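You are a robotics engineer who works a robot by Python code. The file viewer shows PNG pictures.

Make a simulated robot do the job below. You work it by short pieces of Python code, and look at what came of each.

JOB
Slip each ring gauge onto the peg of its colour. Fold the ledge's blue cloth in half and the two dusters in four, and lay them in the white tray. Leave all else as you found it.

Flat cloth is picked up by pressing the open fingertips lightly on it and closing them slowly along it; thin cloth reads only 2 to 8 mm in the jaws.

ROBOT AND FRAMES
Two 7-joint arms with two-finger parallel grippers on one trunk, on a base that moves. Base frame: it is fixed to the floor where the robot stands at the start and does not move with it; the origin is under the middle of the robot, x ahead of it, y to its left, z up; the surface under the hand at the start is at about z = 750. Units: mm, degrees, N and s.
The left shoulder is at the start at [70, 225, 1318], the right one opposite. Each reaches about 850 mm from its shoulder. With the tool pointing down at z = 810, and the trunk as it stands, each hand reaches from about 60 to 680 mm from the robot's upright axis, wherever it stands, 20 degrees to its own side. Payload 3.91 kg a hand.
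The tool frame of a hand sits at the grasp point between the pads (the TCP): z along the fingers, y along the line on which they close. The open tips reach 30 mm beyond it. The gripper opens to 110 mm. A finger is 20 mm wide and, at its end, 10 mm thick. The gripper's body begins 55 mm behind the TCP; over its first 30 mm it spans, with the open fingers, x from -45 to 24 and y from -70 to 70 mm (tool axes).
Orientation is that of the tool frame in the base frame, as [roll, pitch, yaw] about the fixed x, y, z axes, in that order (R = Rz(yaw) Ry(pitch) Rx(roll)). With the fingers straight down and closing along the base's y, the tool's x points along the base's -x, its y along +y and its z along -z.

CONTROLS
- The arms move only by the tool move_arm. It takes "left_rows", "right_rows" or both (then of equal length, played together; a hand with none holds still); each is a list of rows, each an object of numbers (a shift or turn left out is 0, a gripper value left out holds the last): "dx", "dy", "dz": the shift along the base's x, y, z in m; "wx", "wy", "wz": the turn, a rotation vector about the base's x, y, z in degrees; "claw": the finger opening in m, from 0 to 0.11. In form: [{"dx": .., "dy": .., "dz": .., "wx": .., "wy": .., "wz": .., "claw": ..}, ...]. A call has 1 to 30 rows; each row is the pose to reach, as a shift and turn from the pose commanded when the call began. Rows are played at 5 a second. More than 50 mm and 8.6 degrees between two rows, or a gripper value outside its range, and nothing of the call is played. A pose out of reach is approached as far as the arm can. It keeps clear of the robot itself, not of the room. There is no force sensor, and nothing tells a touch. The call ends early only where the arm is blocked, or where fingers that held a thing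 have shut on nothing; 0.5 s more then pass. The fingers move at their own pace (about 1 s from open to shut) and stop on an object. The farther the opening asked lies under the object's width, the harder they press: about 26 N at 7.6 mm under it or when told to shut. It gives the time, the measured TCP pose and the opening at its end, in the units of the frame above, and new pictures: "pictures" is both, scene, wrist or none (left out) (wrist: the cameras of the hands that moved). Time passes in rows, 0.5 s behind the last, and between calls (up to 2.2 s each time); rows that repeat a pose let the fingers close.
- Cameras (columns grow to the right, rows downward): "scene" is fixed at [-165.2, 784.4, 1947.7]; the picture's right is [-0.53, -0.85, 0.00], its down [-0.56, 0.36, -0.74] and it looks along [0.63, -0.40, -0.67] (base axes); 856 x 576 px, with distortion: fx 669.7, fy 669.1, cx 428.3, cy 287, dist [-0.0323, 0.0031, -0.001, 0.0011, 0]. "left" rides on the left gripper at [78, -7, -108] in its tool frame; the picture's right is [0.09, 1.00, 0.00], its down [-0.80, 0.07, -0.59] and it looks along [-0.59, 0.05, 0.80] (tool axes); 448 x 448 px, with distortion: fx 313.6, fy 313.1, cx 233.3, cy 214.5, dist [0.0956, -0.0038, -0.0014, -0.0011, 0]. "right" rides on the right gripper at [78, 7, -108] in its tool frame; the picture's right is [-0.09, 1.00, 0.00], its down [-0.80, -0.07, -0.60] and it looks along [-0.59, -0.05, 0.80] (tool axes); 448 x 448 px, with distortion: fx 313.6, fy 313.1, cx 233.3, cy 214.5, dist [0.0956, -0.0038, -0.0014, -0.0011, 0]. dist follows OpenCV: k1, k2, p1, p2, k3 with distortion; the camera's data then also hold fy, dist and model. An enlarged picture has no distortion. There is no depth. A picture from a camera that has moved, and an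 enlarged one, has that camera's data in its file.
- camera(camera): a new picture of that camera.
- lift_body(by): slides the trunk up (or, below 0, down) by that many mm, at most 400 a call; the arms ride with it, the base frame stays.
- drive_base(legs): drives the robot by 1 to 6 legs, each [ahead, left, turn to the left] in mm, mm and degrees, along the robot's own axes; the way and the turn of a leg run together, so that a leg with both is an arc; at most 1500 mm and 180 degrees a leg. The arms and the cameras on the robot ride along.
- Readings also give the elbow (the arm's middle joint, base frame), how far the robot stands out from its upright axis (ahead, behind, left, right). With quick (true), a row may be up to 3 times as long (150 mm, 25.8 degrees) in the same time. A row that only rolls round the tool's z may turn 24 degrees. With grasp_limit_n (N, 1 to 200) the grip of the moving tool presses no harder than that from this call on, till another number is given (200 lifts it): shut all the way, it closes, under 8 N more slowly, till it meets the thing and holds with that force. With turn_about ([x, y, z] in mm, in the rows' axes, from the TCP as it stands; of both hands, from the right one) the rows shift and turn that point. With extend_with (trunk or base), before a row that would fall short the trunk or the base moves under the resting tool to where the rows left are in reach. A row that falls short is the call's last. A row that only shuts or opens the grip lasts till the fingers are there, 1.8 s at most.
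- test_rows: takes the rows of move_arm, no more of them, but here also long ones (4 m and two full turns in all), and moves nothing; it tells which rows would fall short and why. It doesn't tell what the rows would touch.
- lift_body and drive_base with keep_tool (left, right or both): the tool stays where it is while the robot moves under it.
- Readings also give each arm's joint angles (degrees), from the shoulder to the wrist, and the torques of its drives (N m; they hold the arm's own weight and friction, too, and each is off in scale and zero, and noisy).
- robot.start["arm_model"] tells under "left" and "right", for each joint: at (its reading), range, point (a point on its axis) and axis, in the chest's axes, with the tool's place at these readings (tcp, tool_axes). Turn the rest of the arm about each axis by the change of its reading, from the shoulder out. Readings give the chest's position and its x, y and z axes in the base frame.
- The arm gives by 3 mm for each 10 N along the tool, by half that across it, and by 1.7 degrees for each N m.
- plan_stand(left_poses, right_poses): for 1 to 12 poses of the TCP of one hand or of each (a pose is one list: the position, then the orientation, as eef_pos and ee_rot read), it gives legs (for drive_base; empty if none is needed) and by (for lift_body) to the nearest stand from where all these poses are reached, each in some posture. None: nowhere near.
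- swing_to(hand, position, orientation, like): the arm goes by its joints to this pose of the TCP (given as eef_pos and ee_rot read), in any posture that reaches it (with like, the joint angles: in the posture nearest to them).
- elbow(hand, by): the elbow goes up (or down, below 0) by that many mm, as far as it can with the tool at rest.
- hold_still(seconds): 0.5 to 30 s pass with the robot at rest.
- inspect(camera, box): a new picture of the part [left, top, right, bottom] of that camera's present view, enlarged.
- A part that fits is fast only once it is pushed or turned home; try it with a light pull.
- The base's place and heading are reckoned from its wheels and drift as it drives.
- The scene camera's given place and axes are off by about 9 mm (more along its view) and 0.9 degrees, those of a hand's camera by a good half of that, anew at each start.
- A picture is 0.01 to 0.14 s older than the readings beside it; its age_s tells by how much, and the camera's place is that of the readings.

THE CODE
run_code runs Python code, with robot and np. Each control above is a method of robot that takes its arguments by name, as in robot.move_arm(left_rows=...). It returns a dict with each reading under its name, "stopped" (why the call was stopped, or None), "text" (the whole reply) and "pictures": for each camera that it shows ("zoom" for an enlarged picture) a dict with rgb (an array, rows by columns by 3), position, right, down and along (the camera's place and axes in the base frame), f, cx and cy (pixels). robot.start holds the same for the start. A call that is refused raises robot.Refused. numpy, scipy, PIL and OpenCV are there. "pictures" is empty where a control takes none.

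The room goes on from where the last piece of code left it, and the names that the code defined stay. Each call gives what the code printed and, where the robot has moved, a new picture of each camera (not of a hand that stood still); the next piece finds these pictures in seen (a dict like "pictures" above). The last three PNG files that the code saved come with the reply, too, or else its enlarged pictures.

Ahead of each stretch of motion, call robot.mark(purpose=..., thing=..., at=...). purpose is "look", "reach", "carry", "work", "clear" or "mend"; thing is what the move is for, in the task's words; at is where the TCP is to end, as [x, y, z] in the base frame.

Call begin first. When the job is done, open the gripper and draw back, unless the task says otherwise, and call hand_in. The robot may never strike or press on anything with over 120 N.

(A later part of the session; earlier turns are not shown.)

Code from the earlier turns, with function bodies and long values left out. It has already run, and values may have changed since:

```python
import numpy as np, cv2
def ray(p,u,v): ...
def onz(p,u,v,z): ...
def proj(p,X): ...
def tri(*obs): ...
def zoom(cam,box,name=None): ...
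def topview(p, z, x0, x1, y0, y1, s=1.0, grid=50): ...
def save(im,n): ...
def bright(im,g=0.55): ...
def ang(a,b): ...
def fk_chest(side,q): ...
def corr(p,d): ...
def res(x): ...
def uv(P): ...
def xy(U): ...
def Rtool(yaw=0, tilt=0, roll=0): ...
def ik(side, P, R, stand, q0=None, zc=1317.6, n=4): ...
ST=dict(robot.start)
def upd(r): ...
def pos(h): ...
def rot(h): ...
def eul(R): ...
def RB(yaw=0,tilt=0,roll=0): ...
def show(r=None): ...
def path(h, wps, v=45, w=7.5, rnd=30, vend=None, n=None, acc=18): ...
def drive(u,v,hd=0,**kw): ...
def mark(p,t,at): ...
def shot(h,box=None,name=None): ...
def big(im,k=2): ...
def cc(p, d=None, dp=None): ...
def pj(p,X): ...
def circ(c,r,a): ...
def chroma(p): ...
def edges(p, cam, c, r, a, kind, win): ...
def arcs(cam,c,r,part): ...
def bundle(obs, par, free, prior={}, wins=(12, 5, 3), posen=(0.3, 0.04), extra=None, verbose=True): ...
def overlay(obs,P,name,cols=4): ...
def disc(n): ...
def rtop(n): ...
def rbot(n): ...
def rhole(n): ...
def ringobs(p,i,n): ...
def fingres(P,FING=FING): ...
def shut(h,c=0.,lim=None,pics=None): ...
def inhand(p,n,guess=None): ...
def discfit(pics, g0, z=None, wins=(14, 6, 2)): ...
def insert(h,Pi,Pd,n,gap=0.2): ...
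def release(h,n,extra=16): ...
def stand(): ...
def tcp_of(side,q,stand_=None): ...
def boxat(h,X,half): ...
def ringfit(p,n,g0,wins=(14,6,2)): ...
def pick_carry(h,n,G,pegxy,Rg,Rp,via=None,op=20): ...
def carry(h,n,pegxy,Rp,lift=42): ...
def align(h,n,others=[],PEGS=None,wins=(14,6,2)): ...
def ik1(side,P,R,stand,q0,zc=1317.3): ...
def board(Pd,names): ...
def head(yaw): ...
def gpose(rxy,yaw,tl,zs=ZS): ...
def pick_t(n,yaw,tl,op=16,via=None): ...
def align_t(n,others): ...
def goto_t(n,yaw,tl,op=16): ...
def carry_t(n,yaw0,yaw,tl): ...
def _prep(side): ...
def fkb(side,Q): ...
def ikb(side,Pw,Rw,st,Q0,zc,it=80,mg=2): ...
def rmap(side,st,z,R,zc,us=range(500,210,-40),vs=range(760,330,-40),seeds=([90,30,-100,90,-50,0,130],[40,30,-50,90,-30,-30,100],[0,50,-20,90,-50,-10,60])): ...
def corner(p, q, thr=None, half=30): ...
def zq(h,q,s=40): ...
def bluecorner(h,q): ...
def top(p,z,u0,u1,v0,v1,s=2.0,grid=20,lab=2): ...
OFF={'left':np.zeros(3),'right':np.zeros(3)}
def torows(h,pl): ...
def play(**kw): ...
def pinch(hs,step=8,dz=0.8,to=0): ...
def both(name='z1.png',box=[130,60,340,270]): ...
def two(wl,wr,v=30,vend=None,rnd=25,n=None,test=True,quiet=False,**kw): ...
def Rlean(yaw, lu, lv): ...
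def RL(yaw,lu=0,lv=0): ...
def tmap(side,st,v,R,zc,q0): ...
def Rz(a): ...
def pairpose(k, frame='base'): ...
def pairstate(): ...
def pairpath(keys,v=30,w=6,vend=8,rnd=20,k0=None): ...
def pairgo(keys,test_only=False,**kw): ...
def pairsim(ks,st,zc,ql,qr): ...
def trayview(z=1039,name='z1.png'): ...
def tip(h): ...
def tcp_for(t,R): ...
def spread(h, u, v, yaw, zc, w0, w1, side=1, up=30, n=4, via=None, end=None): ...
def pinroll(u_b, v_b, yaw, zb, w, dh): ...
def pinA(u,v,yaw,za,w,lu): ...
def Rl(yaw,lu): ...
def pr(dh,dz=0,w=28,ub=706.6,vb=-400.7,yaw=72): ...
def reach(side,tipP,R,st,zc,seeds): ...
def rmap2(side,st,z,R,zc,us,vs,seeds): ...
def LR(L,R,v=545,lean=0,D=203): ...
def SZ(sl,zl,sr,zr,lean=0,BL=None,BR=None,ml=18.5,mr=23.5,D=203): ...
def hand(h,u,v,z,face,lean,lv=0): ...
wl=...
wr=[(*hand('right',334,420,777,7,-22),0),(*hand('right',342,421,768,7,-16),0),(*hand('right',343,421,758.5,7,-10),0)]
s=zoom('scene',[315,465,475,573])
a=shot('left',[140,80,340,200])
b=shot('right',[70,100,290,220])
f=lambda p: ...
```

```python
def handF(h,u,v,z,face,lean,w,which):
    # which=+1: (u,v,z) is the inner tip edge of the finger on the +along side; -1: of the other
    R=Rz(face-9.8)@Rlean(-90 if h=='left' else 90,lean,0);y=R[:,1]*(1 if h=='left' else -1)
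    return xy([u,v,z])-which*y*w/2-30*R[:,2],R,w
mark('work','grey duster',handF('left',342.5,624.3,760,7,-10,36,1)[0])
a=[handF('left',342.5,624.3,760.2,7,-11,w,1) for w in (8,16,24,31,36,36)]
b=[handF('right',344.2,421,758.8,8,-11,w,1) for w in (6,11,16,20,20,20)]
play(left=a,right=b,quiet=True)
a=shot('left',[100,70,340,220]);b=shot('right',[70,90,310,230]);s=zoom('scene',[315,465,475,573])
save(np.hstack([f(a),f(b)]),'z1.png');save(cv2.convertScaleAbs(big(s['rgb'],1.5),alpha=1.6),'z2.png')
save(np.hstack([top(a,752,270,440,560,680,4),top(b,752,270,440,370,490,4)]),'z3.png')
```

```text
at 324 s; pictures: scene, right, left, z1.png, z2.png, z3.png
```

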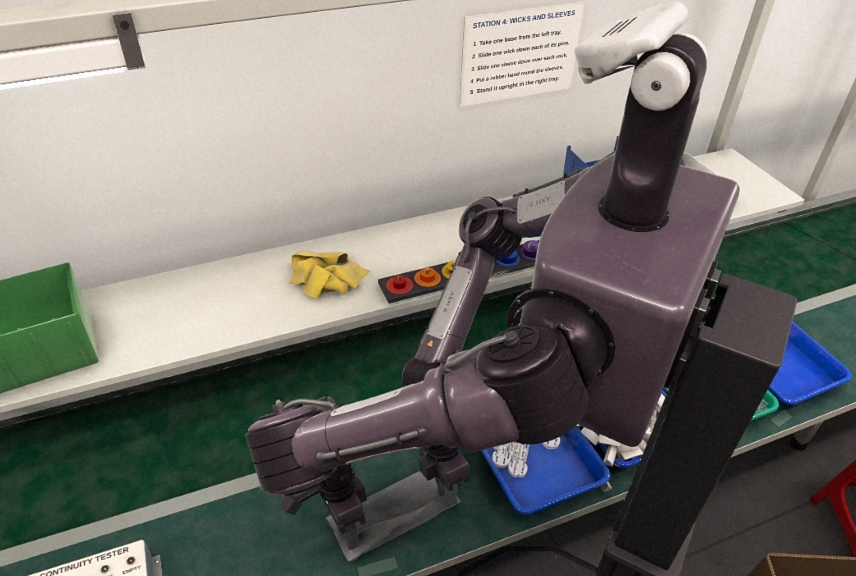

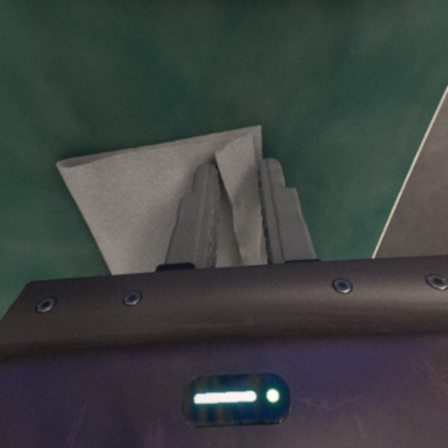

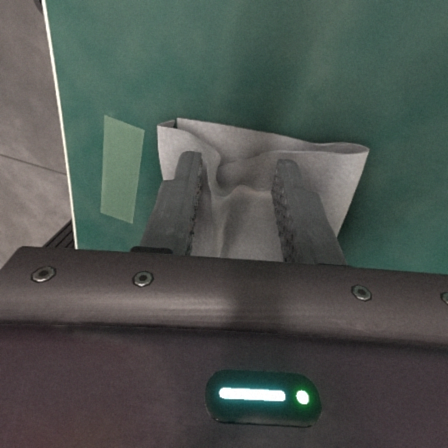

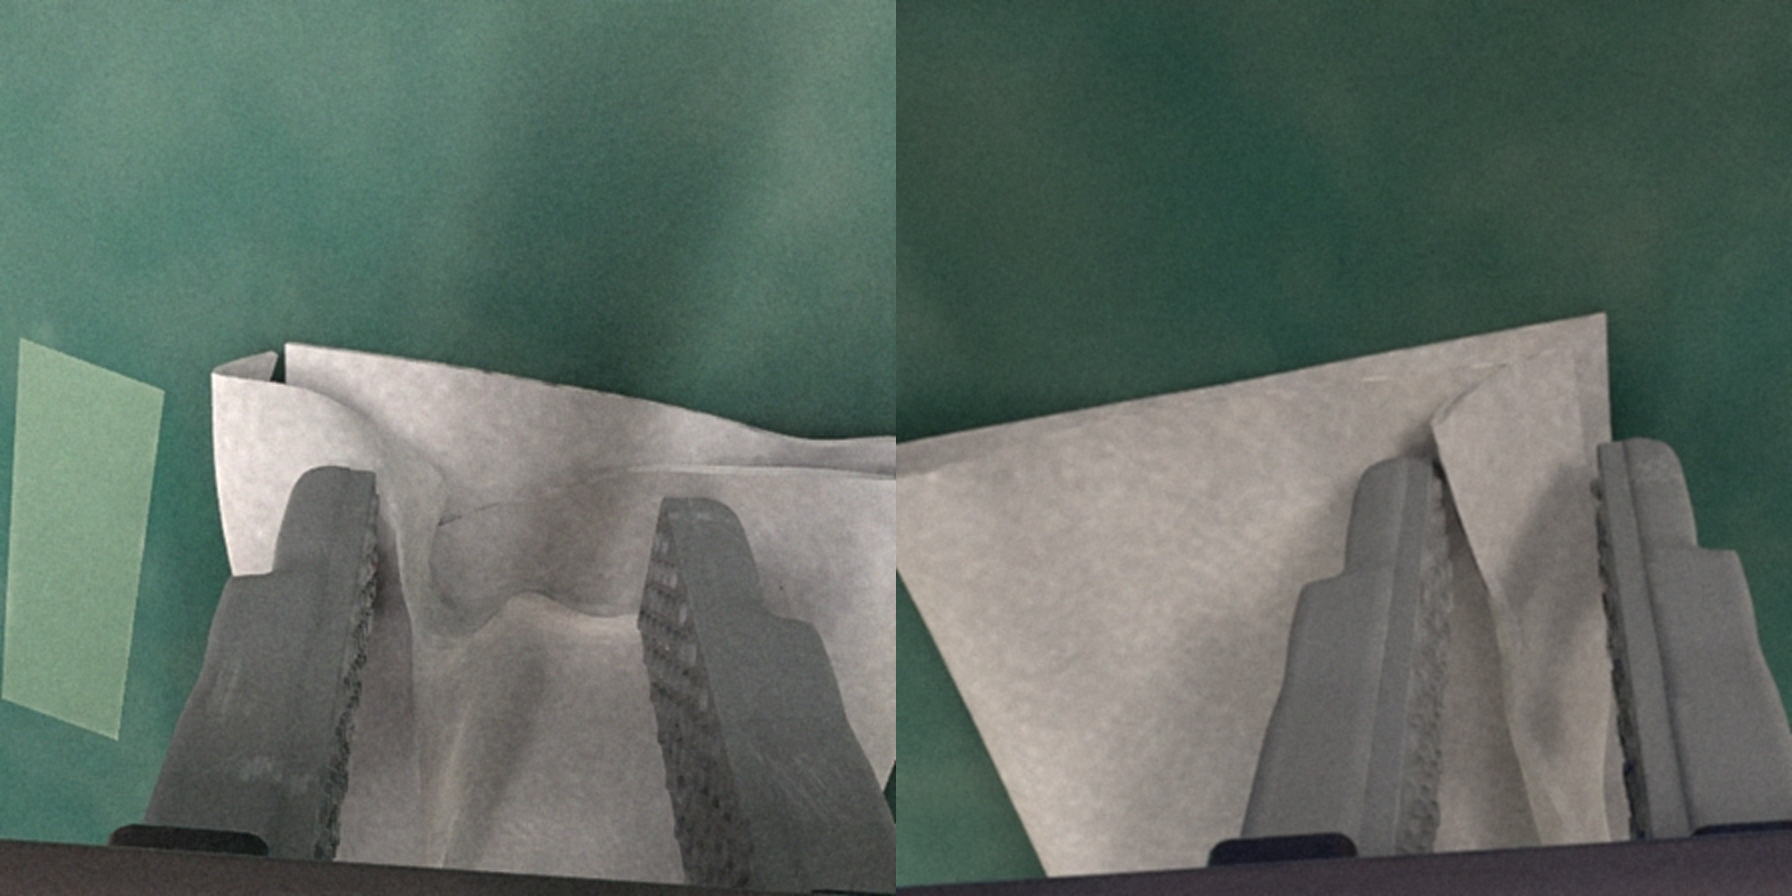

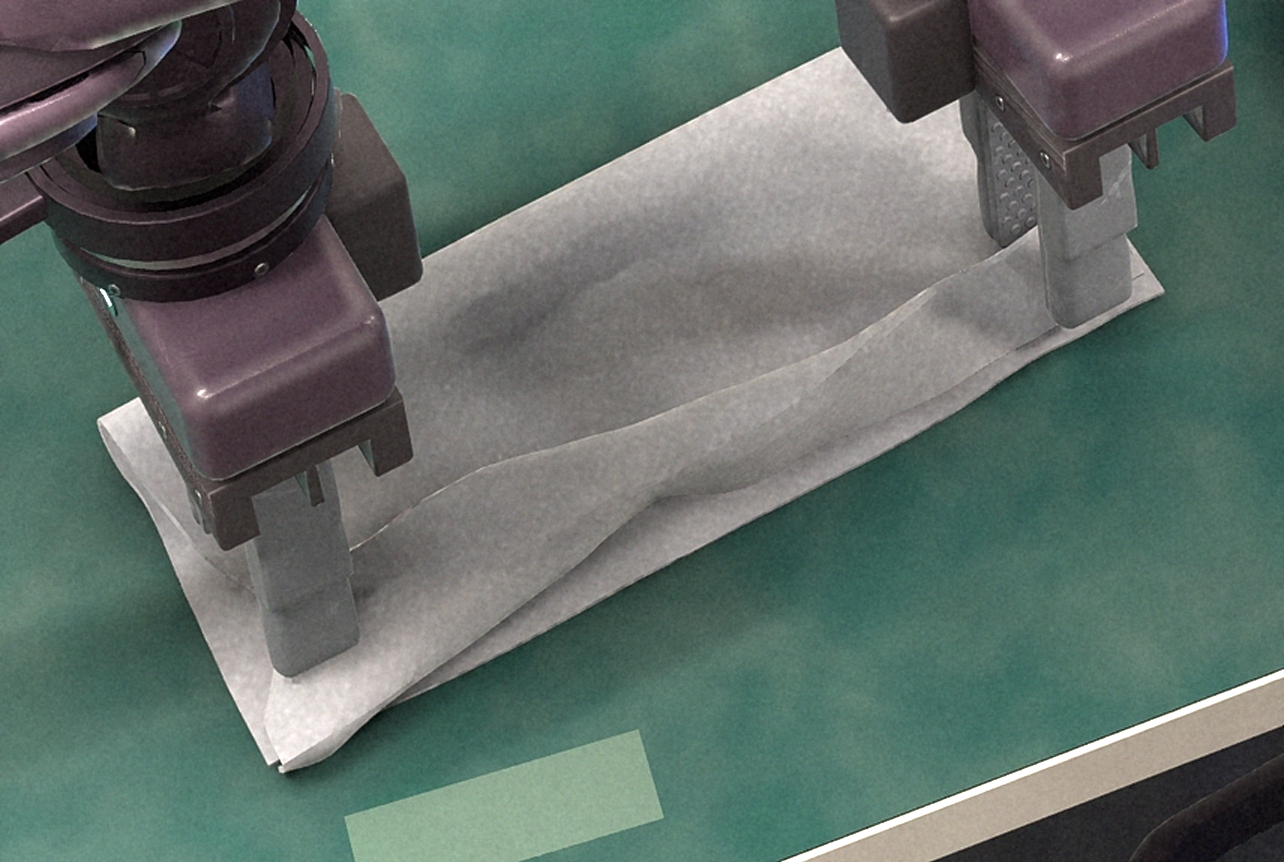

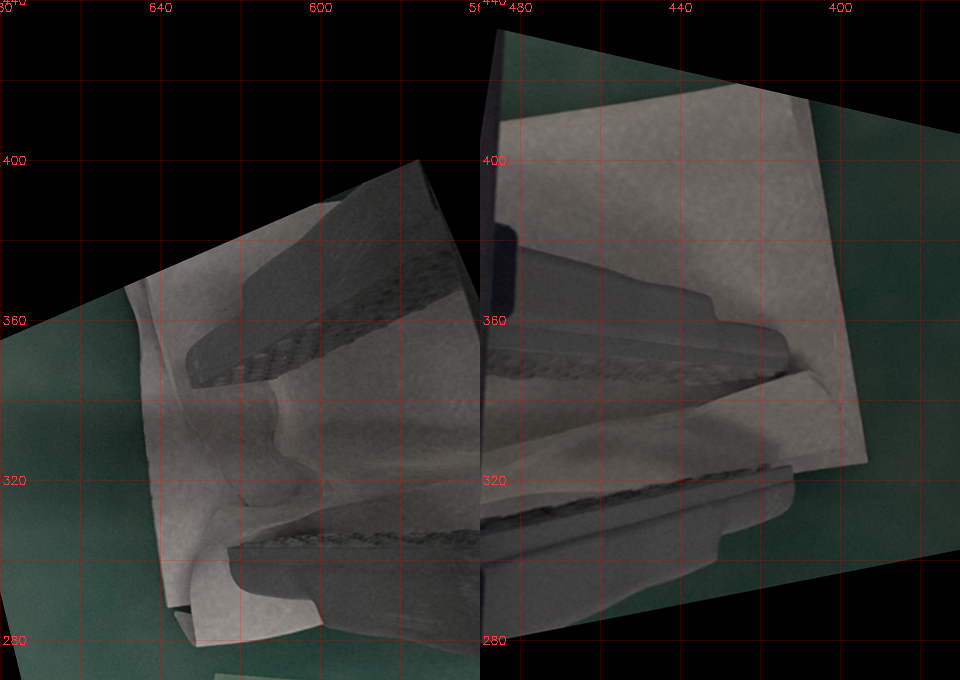

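```python
a=[handF('left',309,620.5,763,7,-7,34,-1),handF('left',313,621,758,7,-3,32,-1),handF('left',316,621,754,7,1,31,-1),handF('left',317,621,751.2,7,2,31,-1)]
b=[handF('right',327,420.6,760,8,-7,18,-1),handF('right',329,421,757,8,-3,16,-1),handF('right',330,421,754,8,1,15,-1),handF('right',330,421,751.2,8,3,15,-1)]
a.append(a[-1]);b.append(b[-1])
play(left=a,right=b,quiet=True)
for h,p in (('left',a),('right',b)):
    print(h,pos(h)-p[-1][0],tip(h),ST[h+'_gripper_width']);OFF[h]=np.array([0,0,p[-1][0][2]-pos(h)[2]])
def look2(u0=270,u1=460,vl=(560,680),vr=(370,490),sc=True):
    a=shot('left',[90,60,410,260]);b=shot('right',[30,70,330,260])
    save(np.hstack([f(a),f(b)]),'z1.png')
    if sc: s=zoom('scene',[315,455,475,563]);save(cv2.convertScaleAbs(big(s['rgb'],1.5),alpha=1.6),'z2.png')
    save(cv2.convertScaleAbs(np.hstack([top(a,752,u0,u1,*vl,4),top(b,752,u0,u1,*vr,4)]),alpha=1.5),'z3.png');return a,b
look2();
```

```text
left [-1.2 -0.4  2.3] [331.1 622.5 754. ] 30.8
right [-0.9  0.9  2.4] [336.6 422.8 754. ] 13.2
at 325 s; pictures: scene, right, left, z1.png, z2.png, z3.png
```

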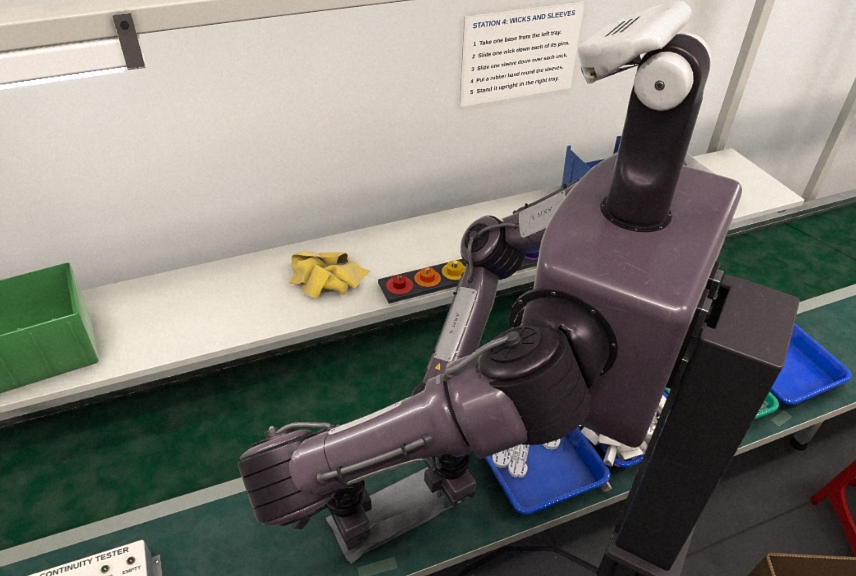

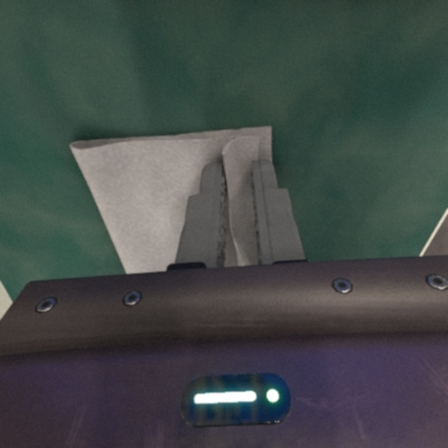

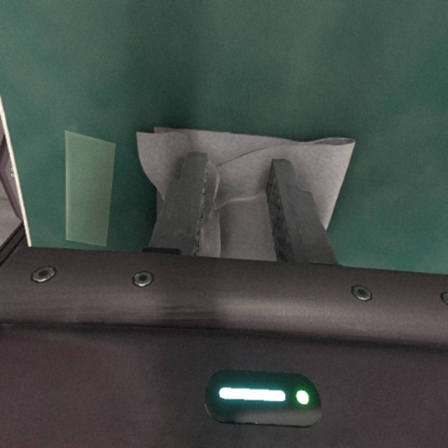

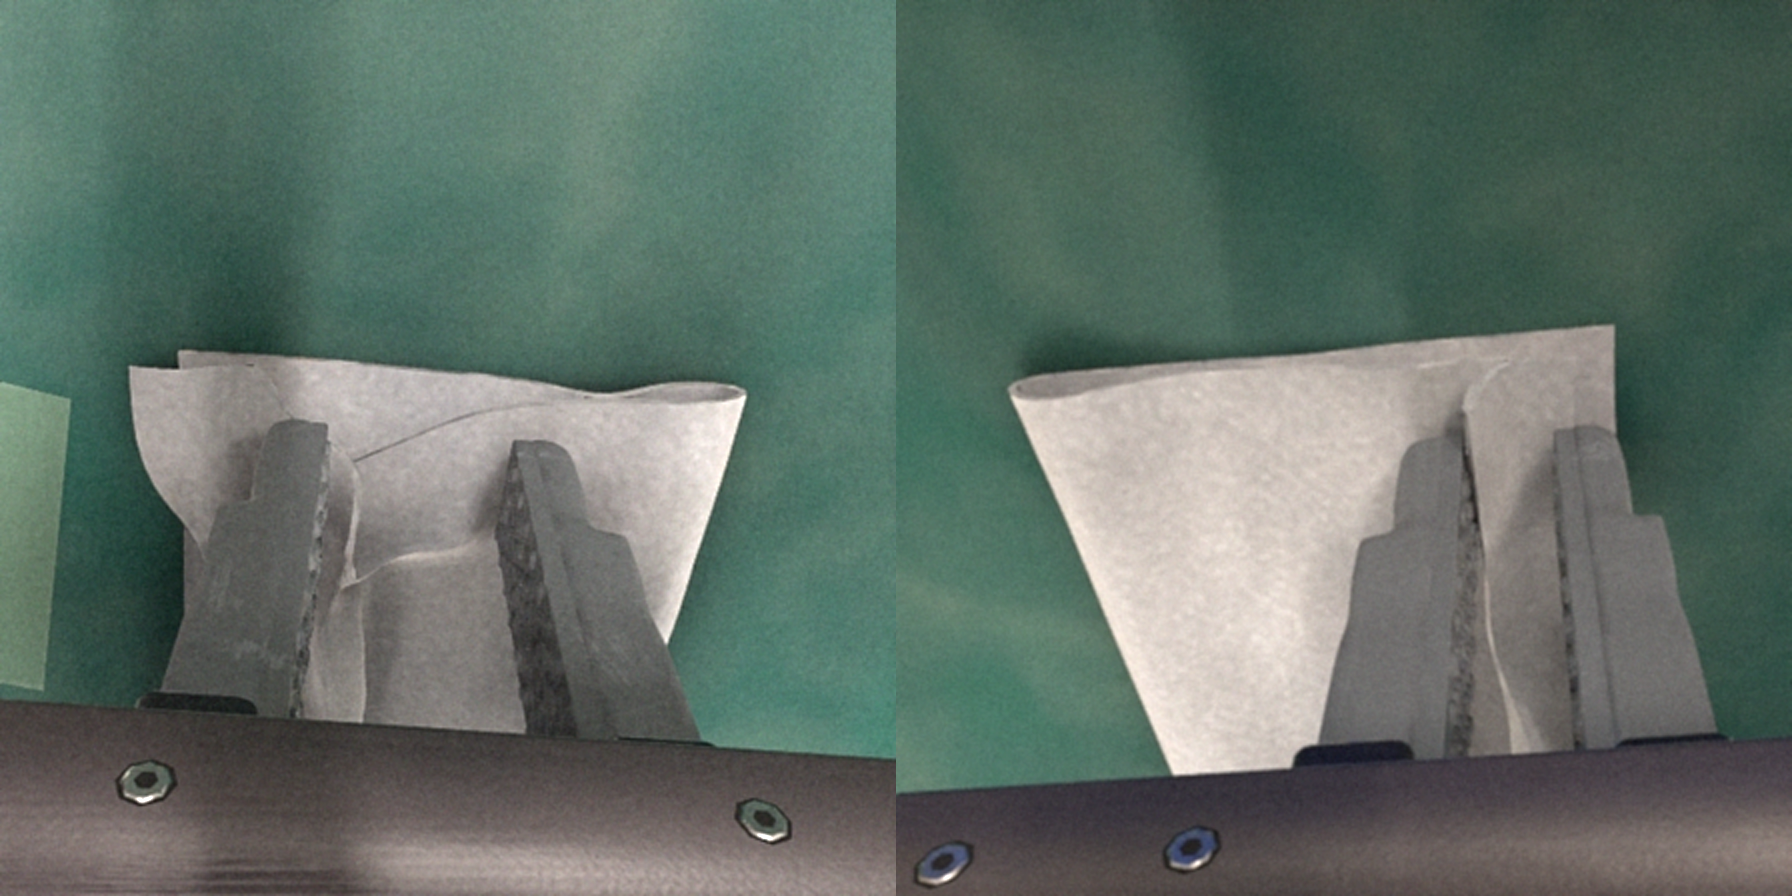

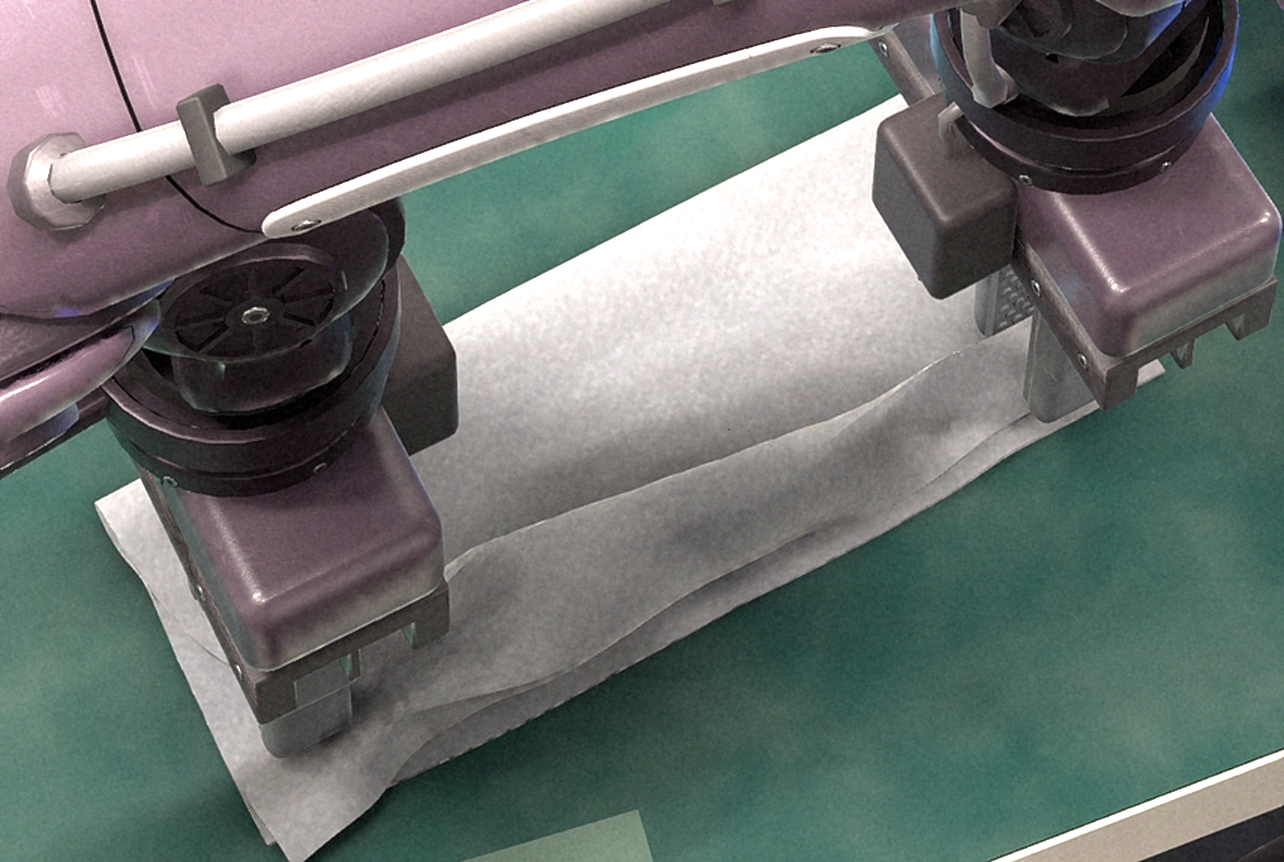

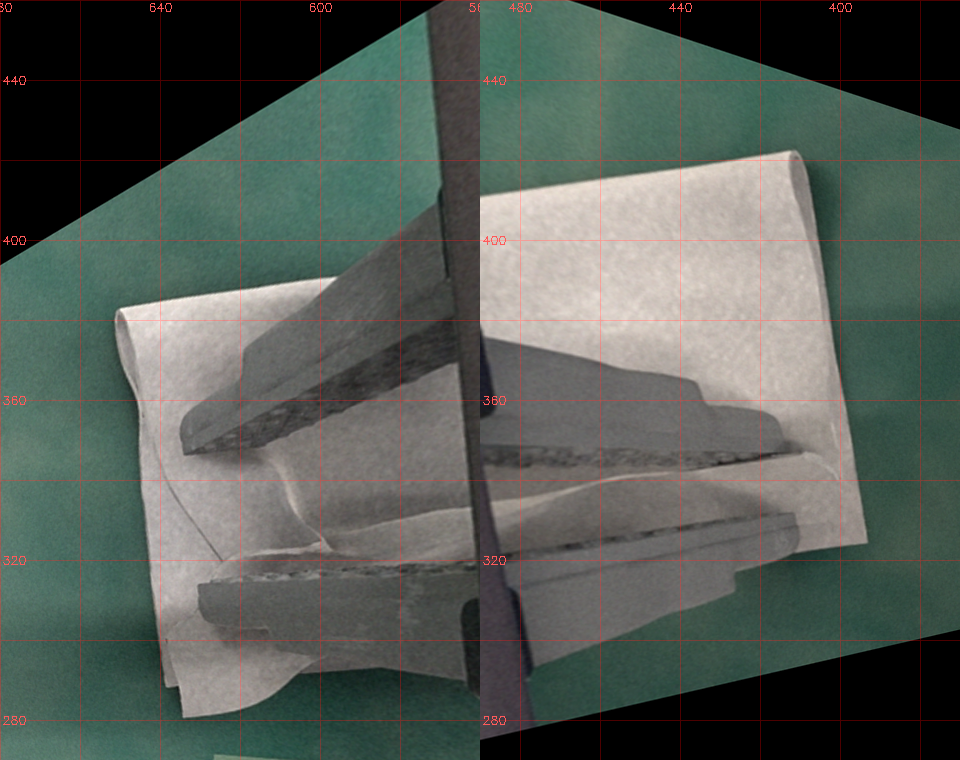

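```python
mark('work','grey duster',handF('left',316,621,751,7,0.8,66,-1)[0])
wsL=(31,36,42,48,54,60,66,66);wsR=(14,19,24,29,34,39,44,44)
a=[handF('left',316,621,751.0,7,np.degrees(0.5/w),w,-1) for w in wsL]
b=[handF('right',329.5,421.5,751.0,8,np.degrees(0.4/w),w,-1) for w in wsR]
play(left=a,right=b,quiet=True)
for h,p in (('left',a),('right',b)):
    print(h,pos(h)-p[-1][0],tip(h),ST[h+'_gripper_width'],ST[h+'_ee_rot']);OFF[h]=np.array([0,0,p[-1][0][2]-pos(h)[2]])
look2();
```

```text
left [-0.7 -0.4  2.5] [348.1 624.4 753.7] 66.2 [179.6, 0.3, 87.0]
right [-2.8  0.   2.2] [348.4 424.  753.4] 44.5 [-179.8, -0.2, -91.5]
at 327 s; pictures: scene, right, left, z1.png, z2.png, z3.png
```

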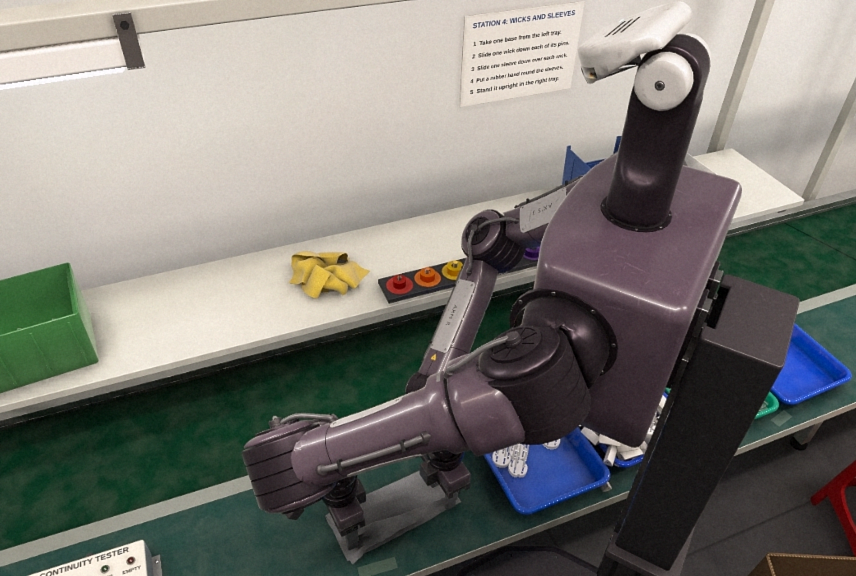

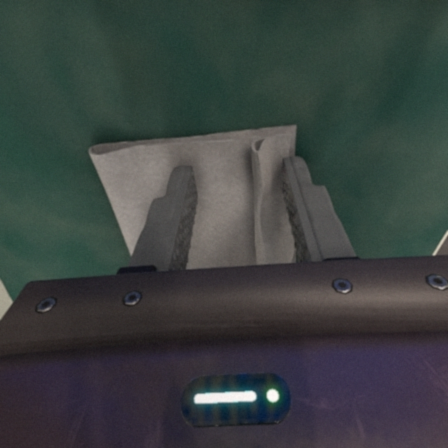

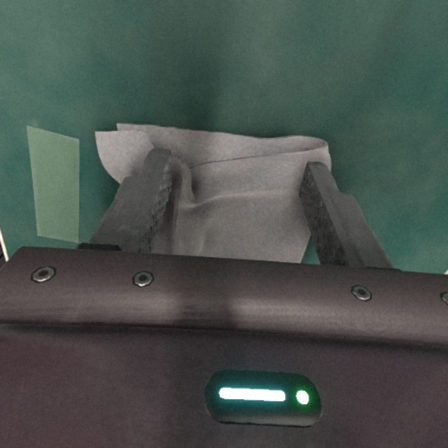

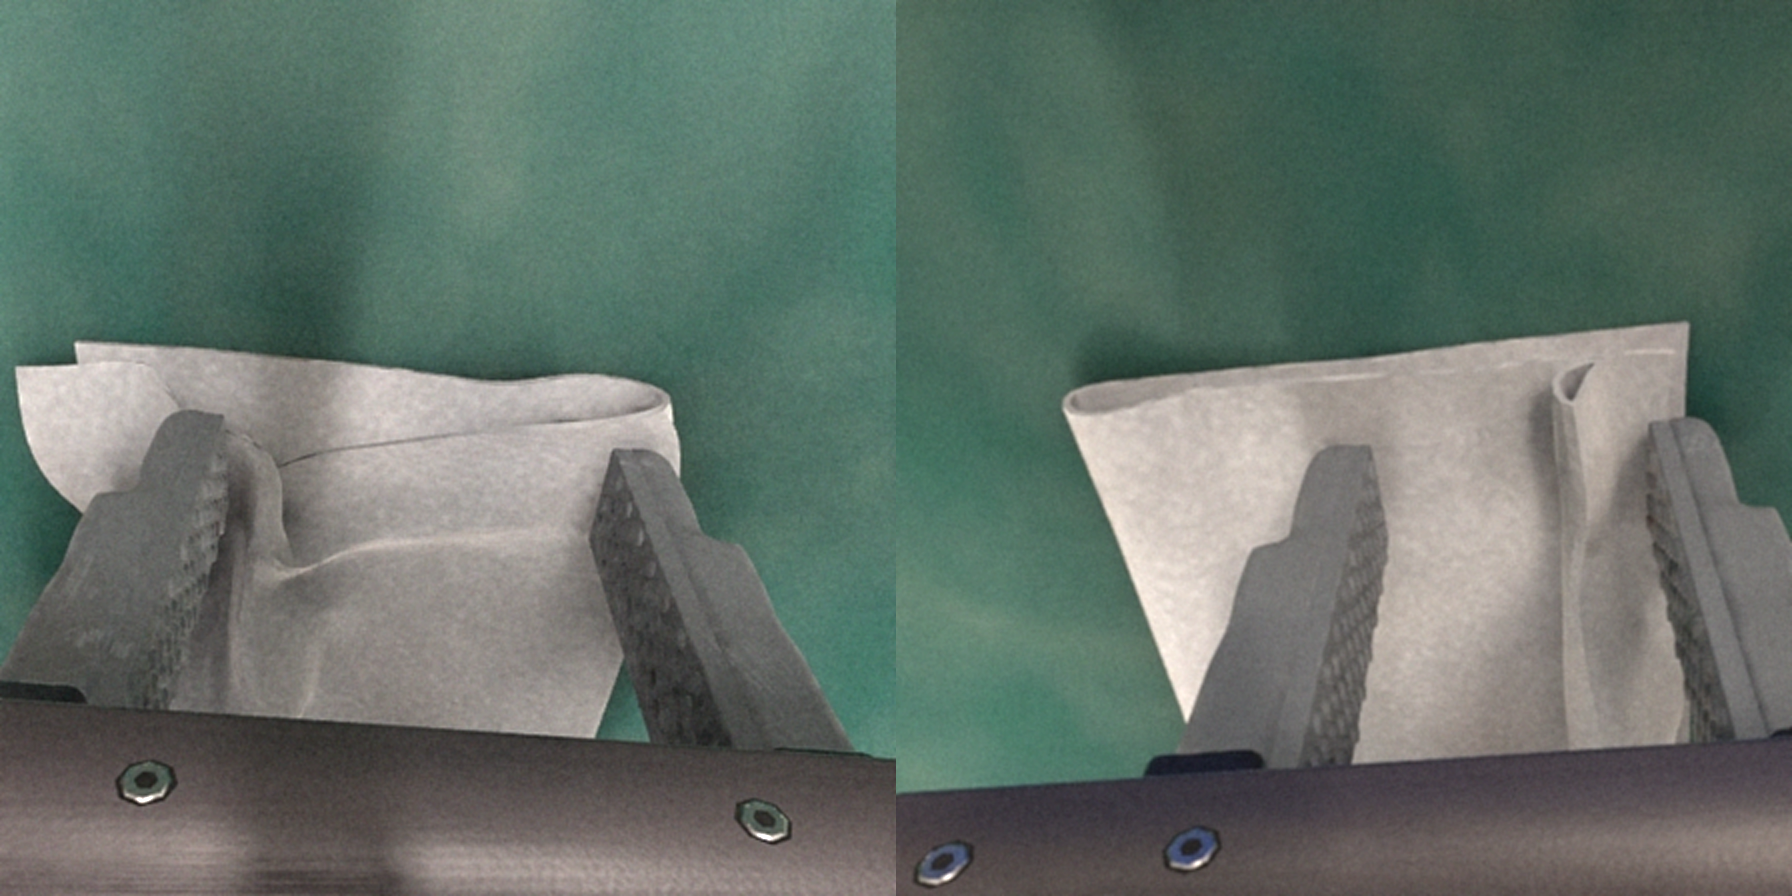

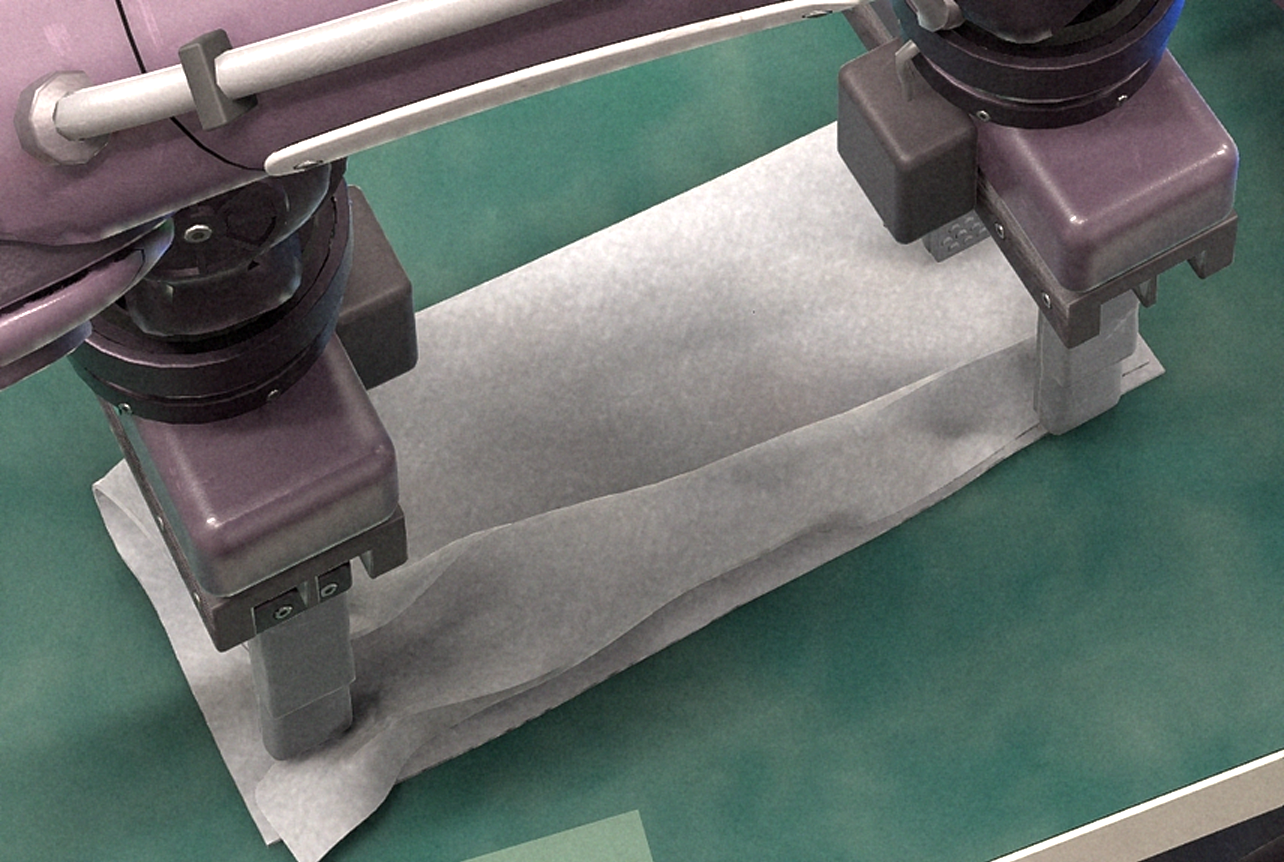

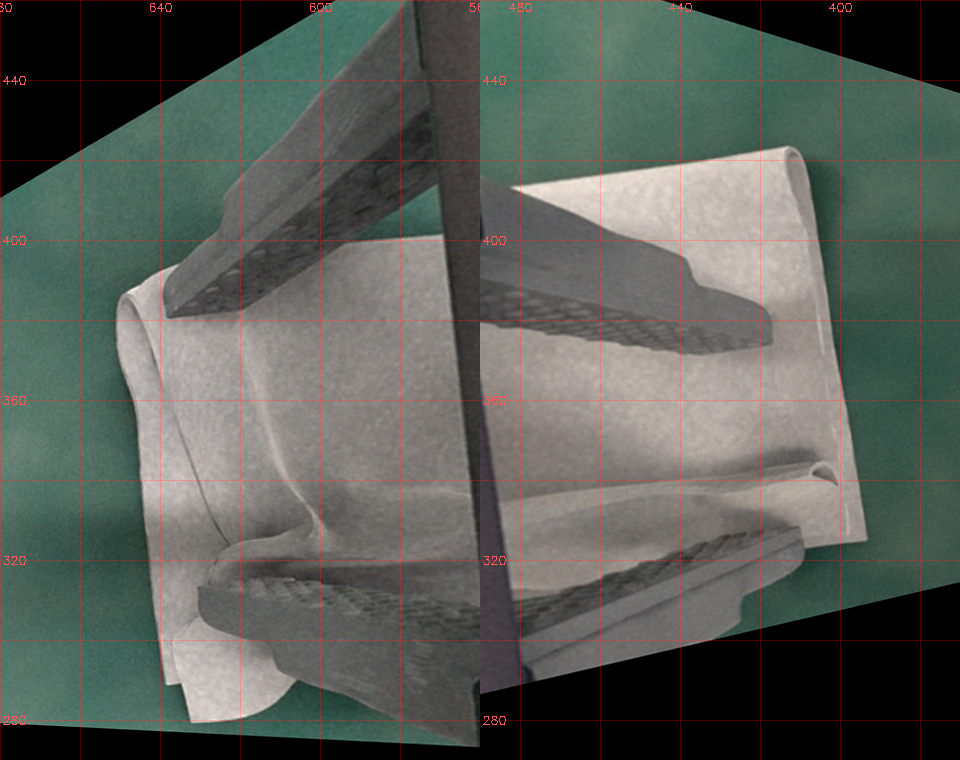

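```python
tl_=tip('left');tr_=tip('right')
mark('mend','grey duster',handF('left',286,621,766,7,0,54,-1)[0])
a=[handF('left',315.5,620.6,757,7,0,66,-1),handF('left',312,620.6,768,7,0,63,-1),handF('left',298,620.6,773,7,0,58,-1),handF('left',287,620.6,773,7,0,54,-1)]
uA,vA=tr_[0]+22.2*0.99,tr_[1]+22.2*0.14
b=[handF('right',uA,vA,751.6+10*np.sin(np.radians(-l)),8,l,44,1) for l in (-4,-9,-14,-16)]
play(left=a,right=b,quiet=True)
OFF['right']=np.array([0,0,b[-1][0][2]-pos('right')[2]]);print(OFF)
look2(260,450);
```

```text
{'left': array([0., 0., 0.]), 'right': array([ 0. ,  0. , -0.8])}
at 328 s; pictures: scene, right, left, z1.png, z2.png, z3.png
```

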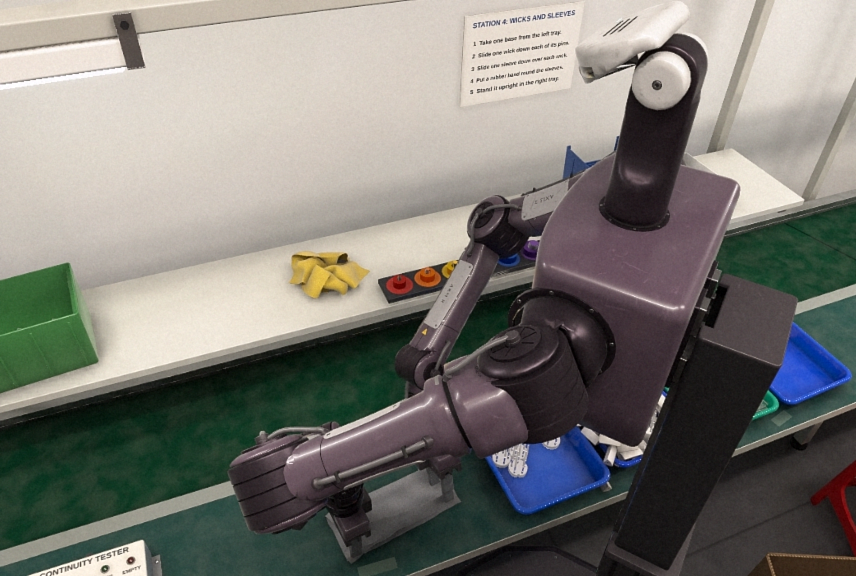

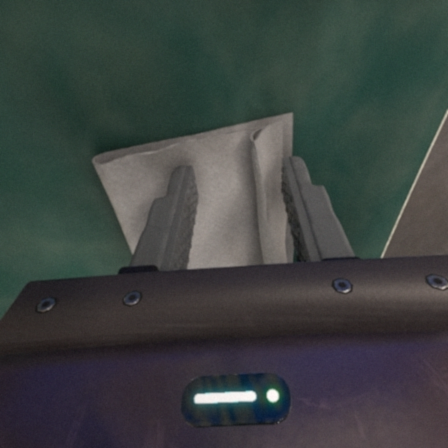

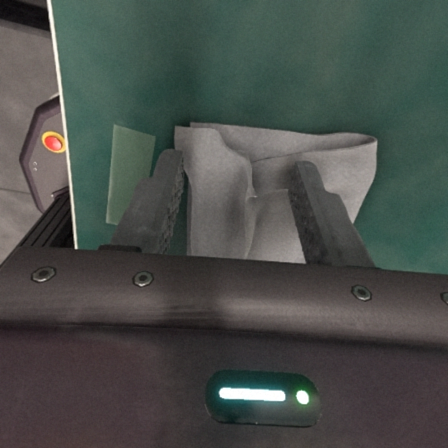

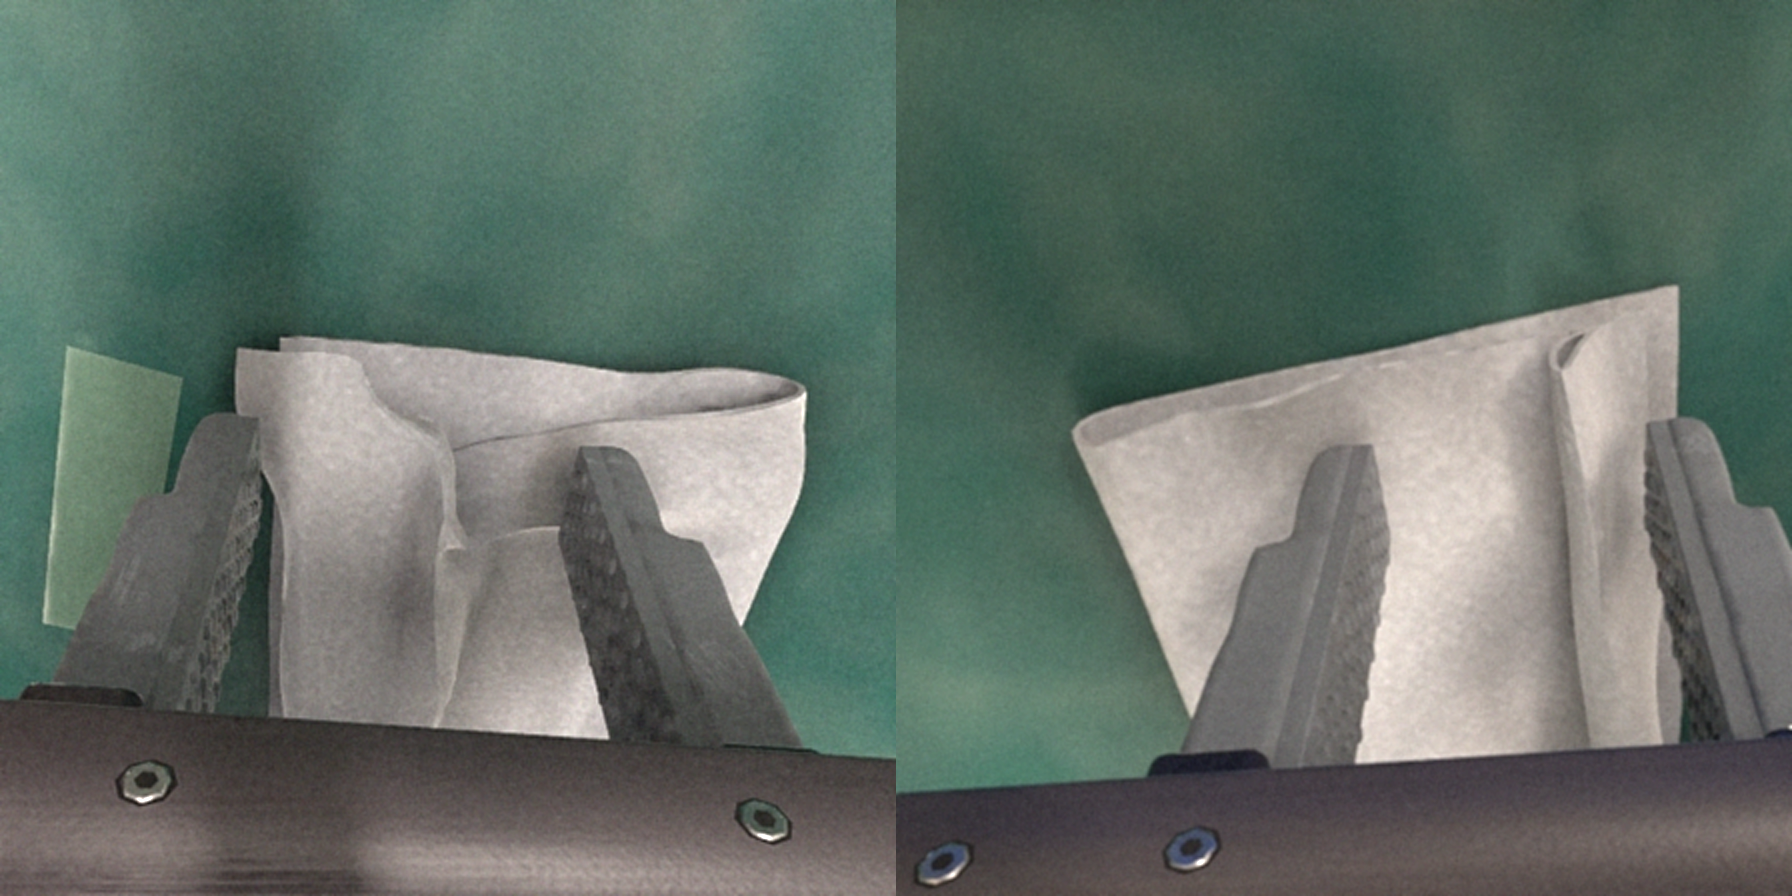

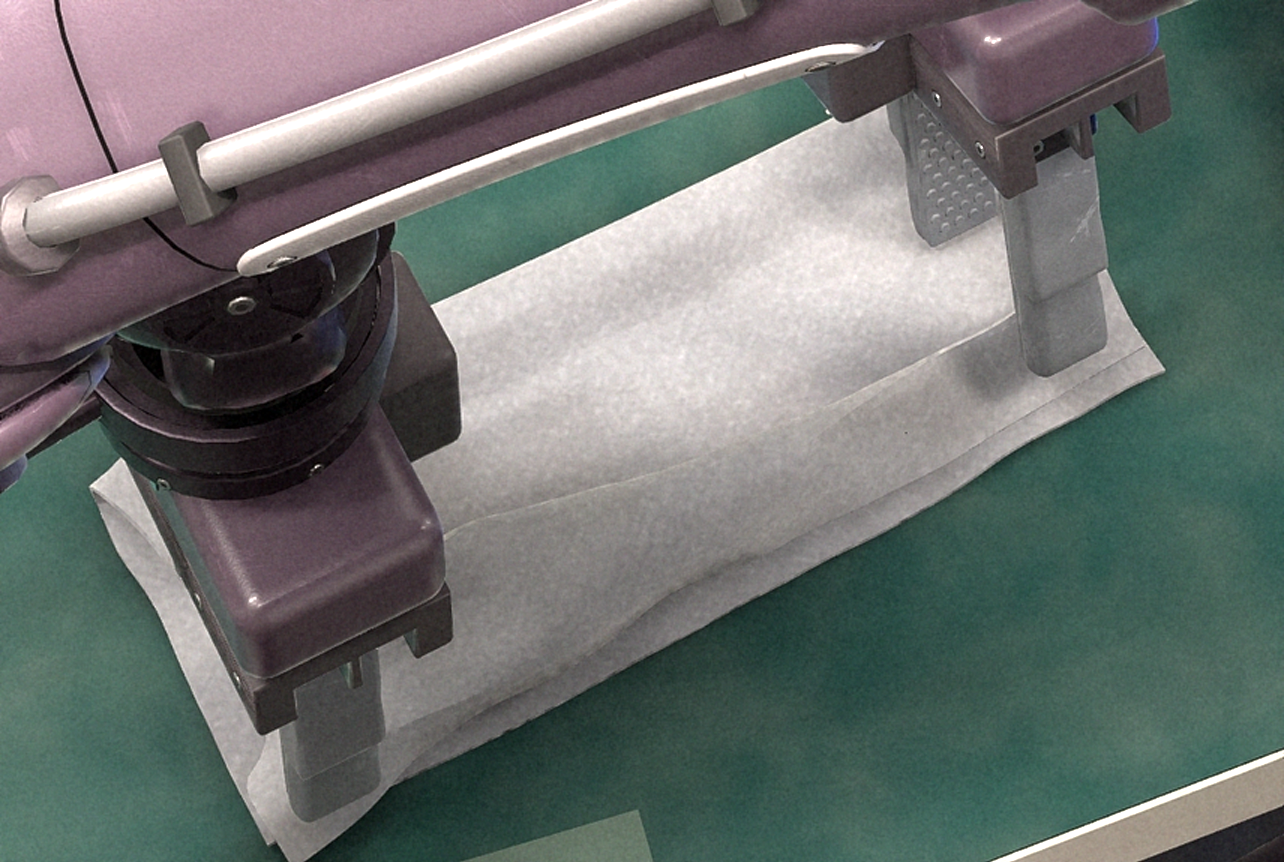

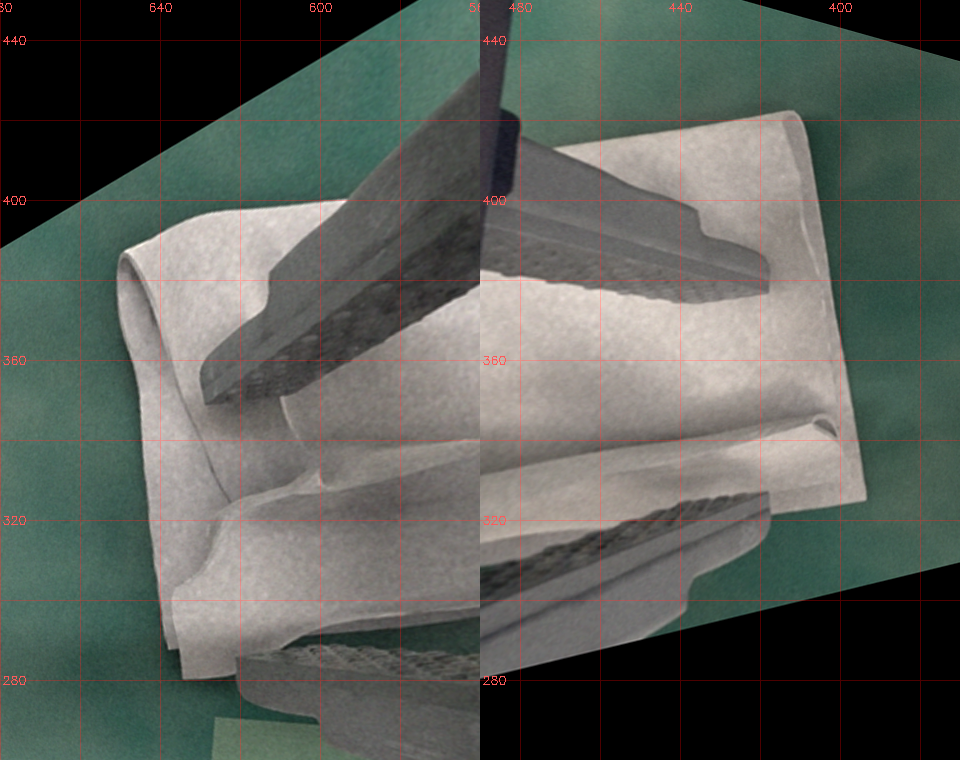

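```python
a=[handF('left',287.5,622.5,z,7,0,54,-1) for z in (764,757,753,750.3,750.0)]
uA,vA=287.5+54*0.9925,622.5+54*0.122
a+=[handF('left',uA,vA,750.2,7,0.4,w,1) for w in (59,65,71,77,83,89,89)]
mark('mend','grey duster',a[-1][0])
t=play(left=a,test=True)
if 'every row' in t['text']: play(left=a,quiet=True)
print(pos('left')-a[-1][0],tip('left'),ST['left_gripper_width']);OFF['left']=np.array([0,0,a[-1][0][2]-pos('left')[2]])
look2(235,435);
```

```text
12 rows: every row is in reach
[2.5 0.2 1.4] [299.7 624.2 751.3] 89.0
at 330 s; pictures: scene, left, z1.png, z2.png, z3.png
```

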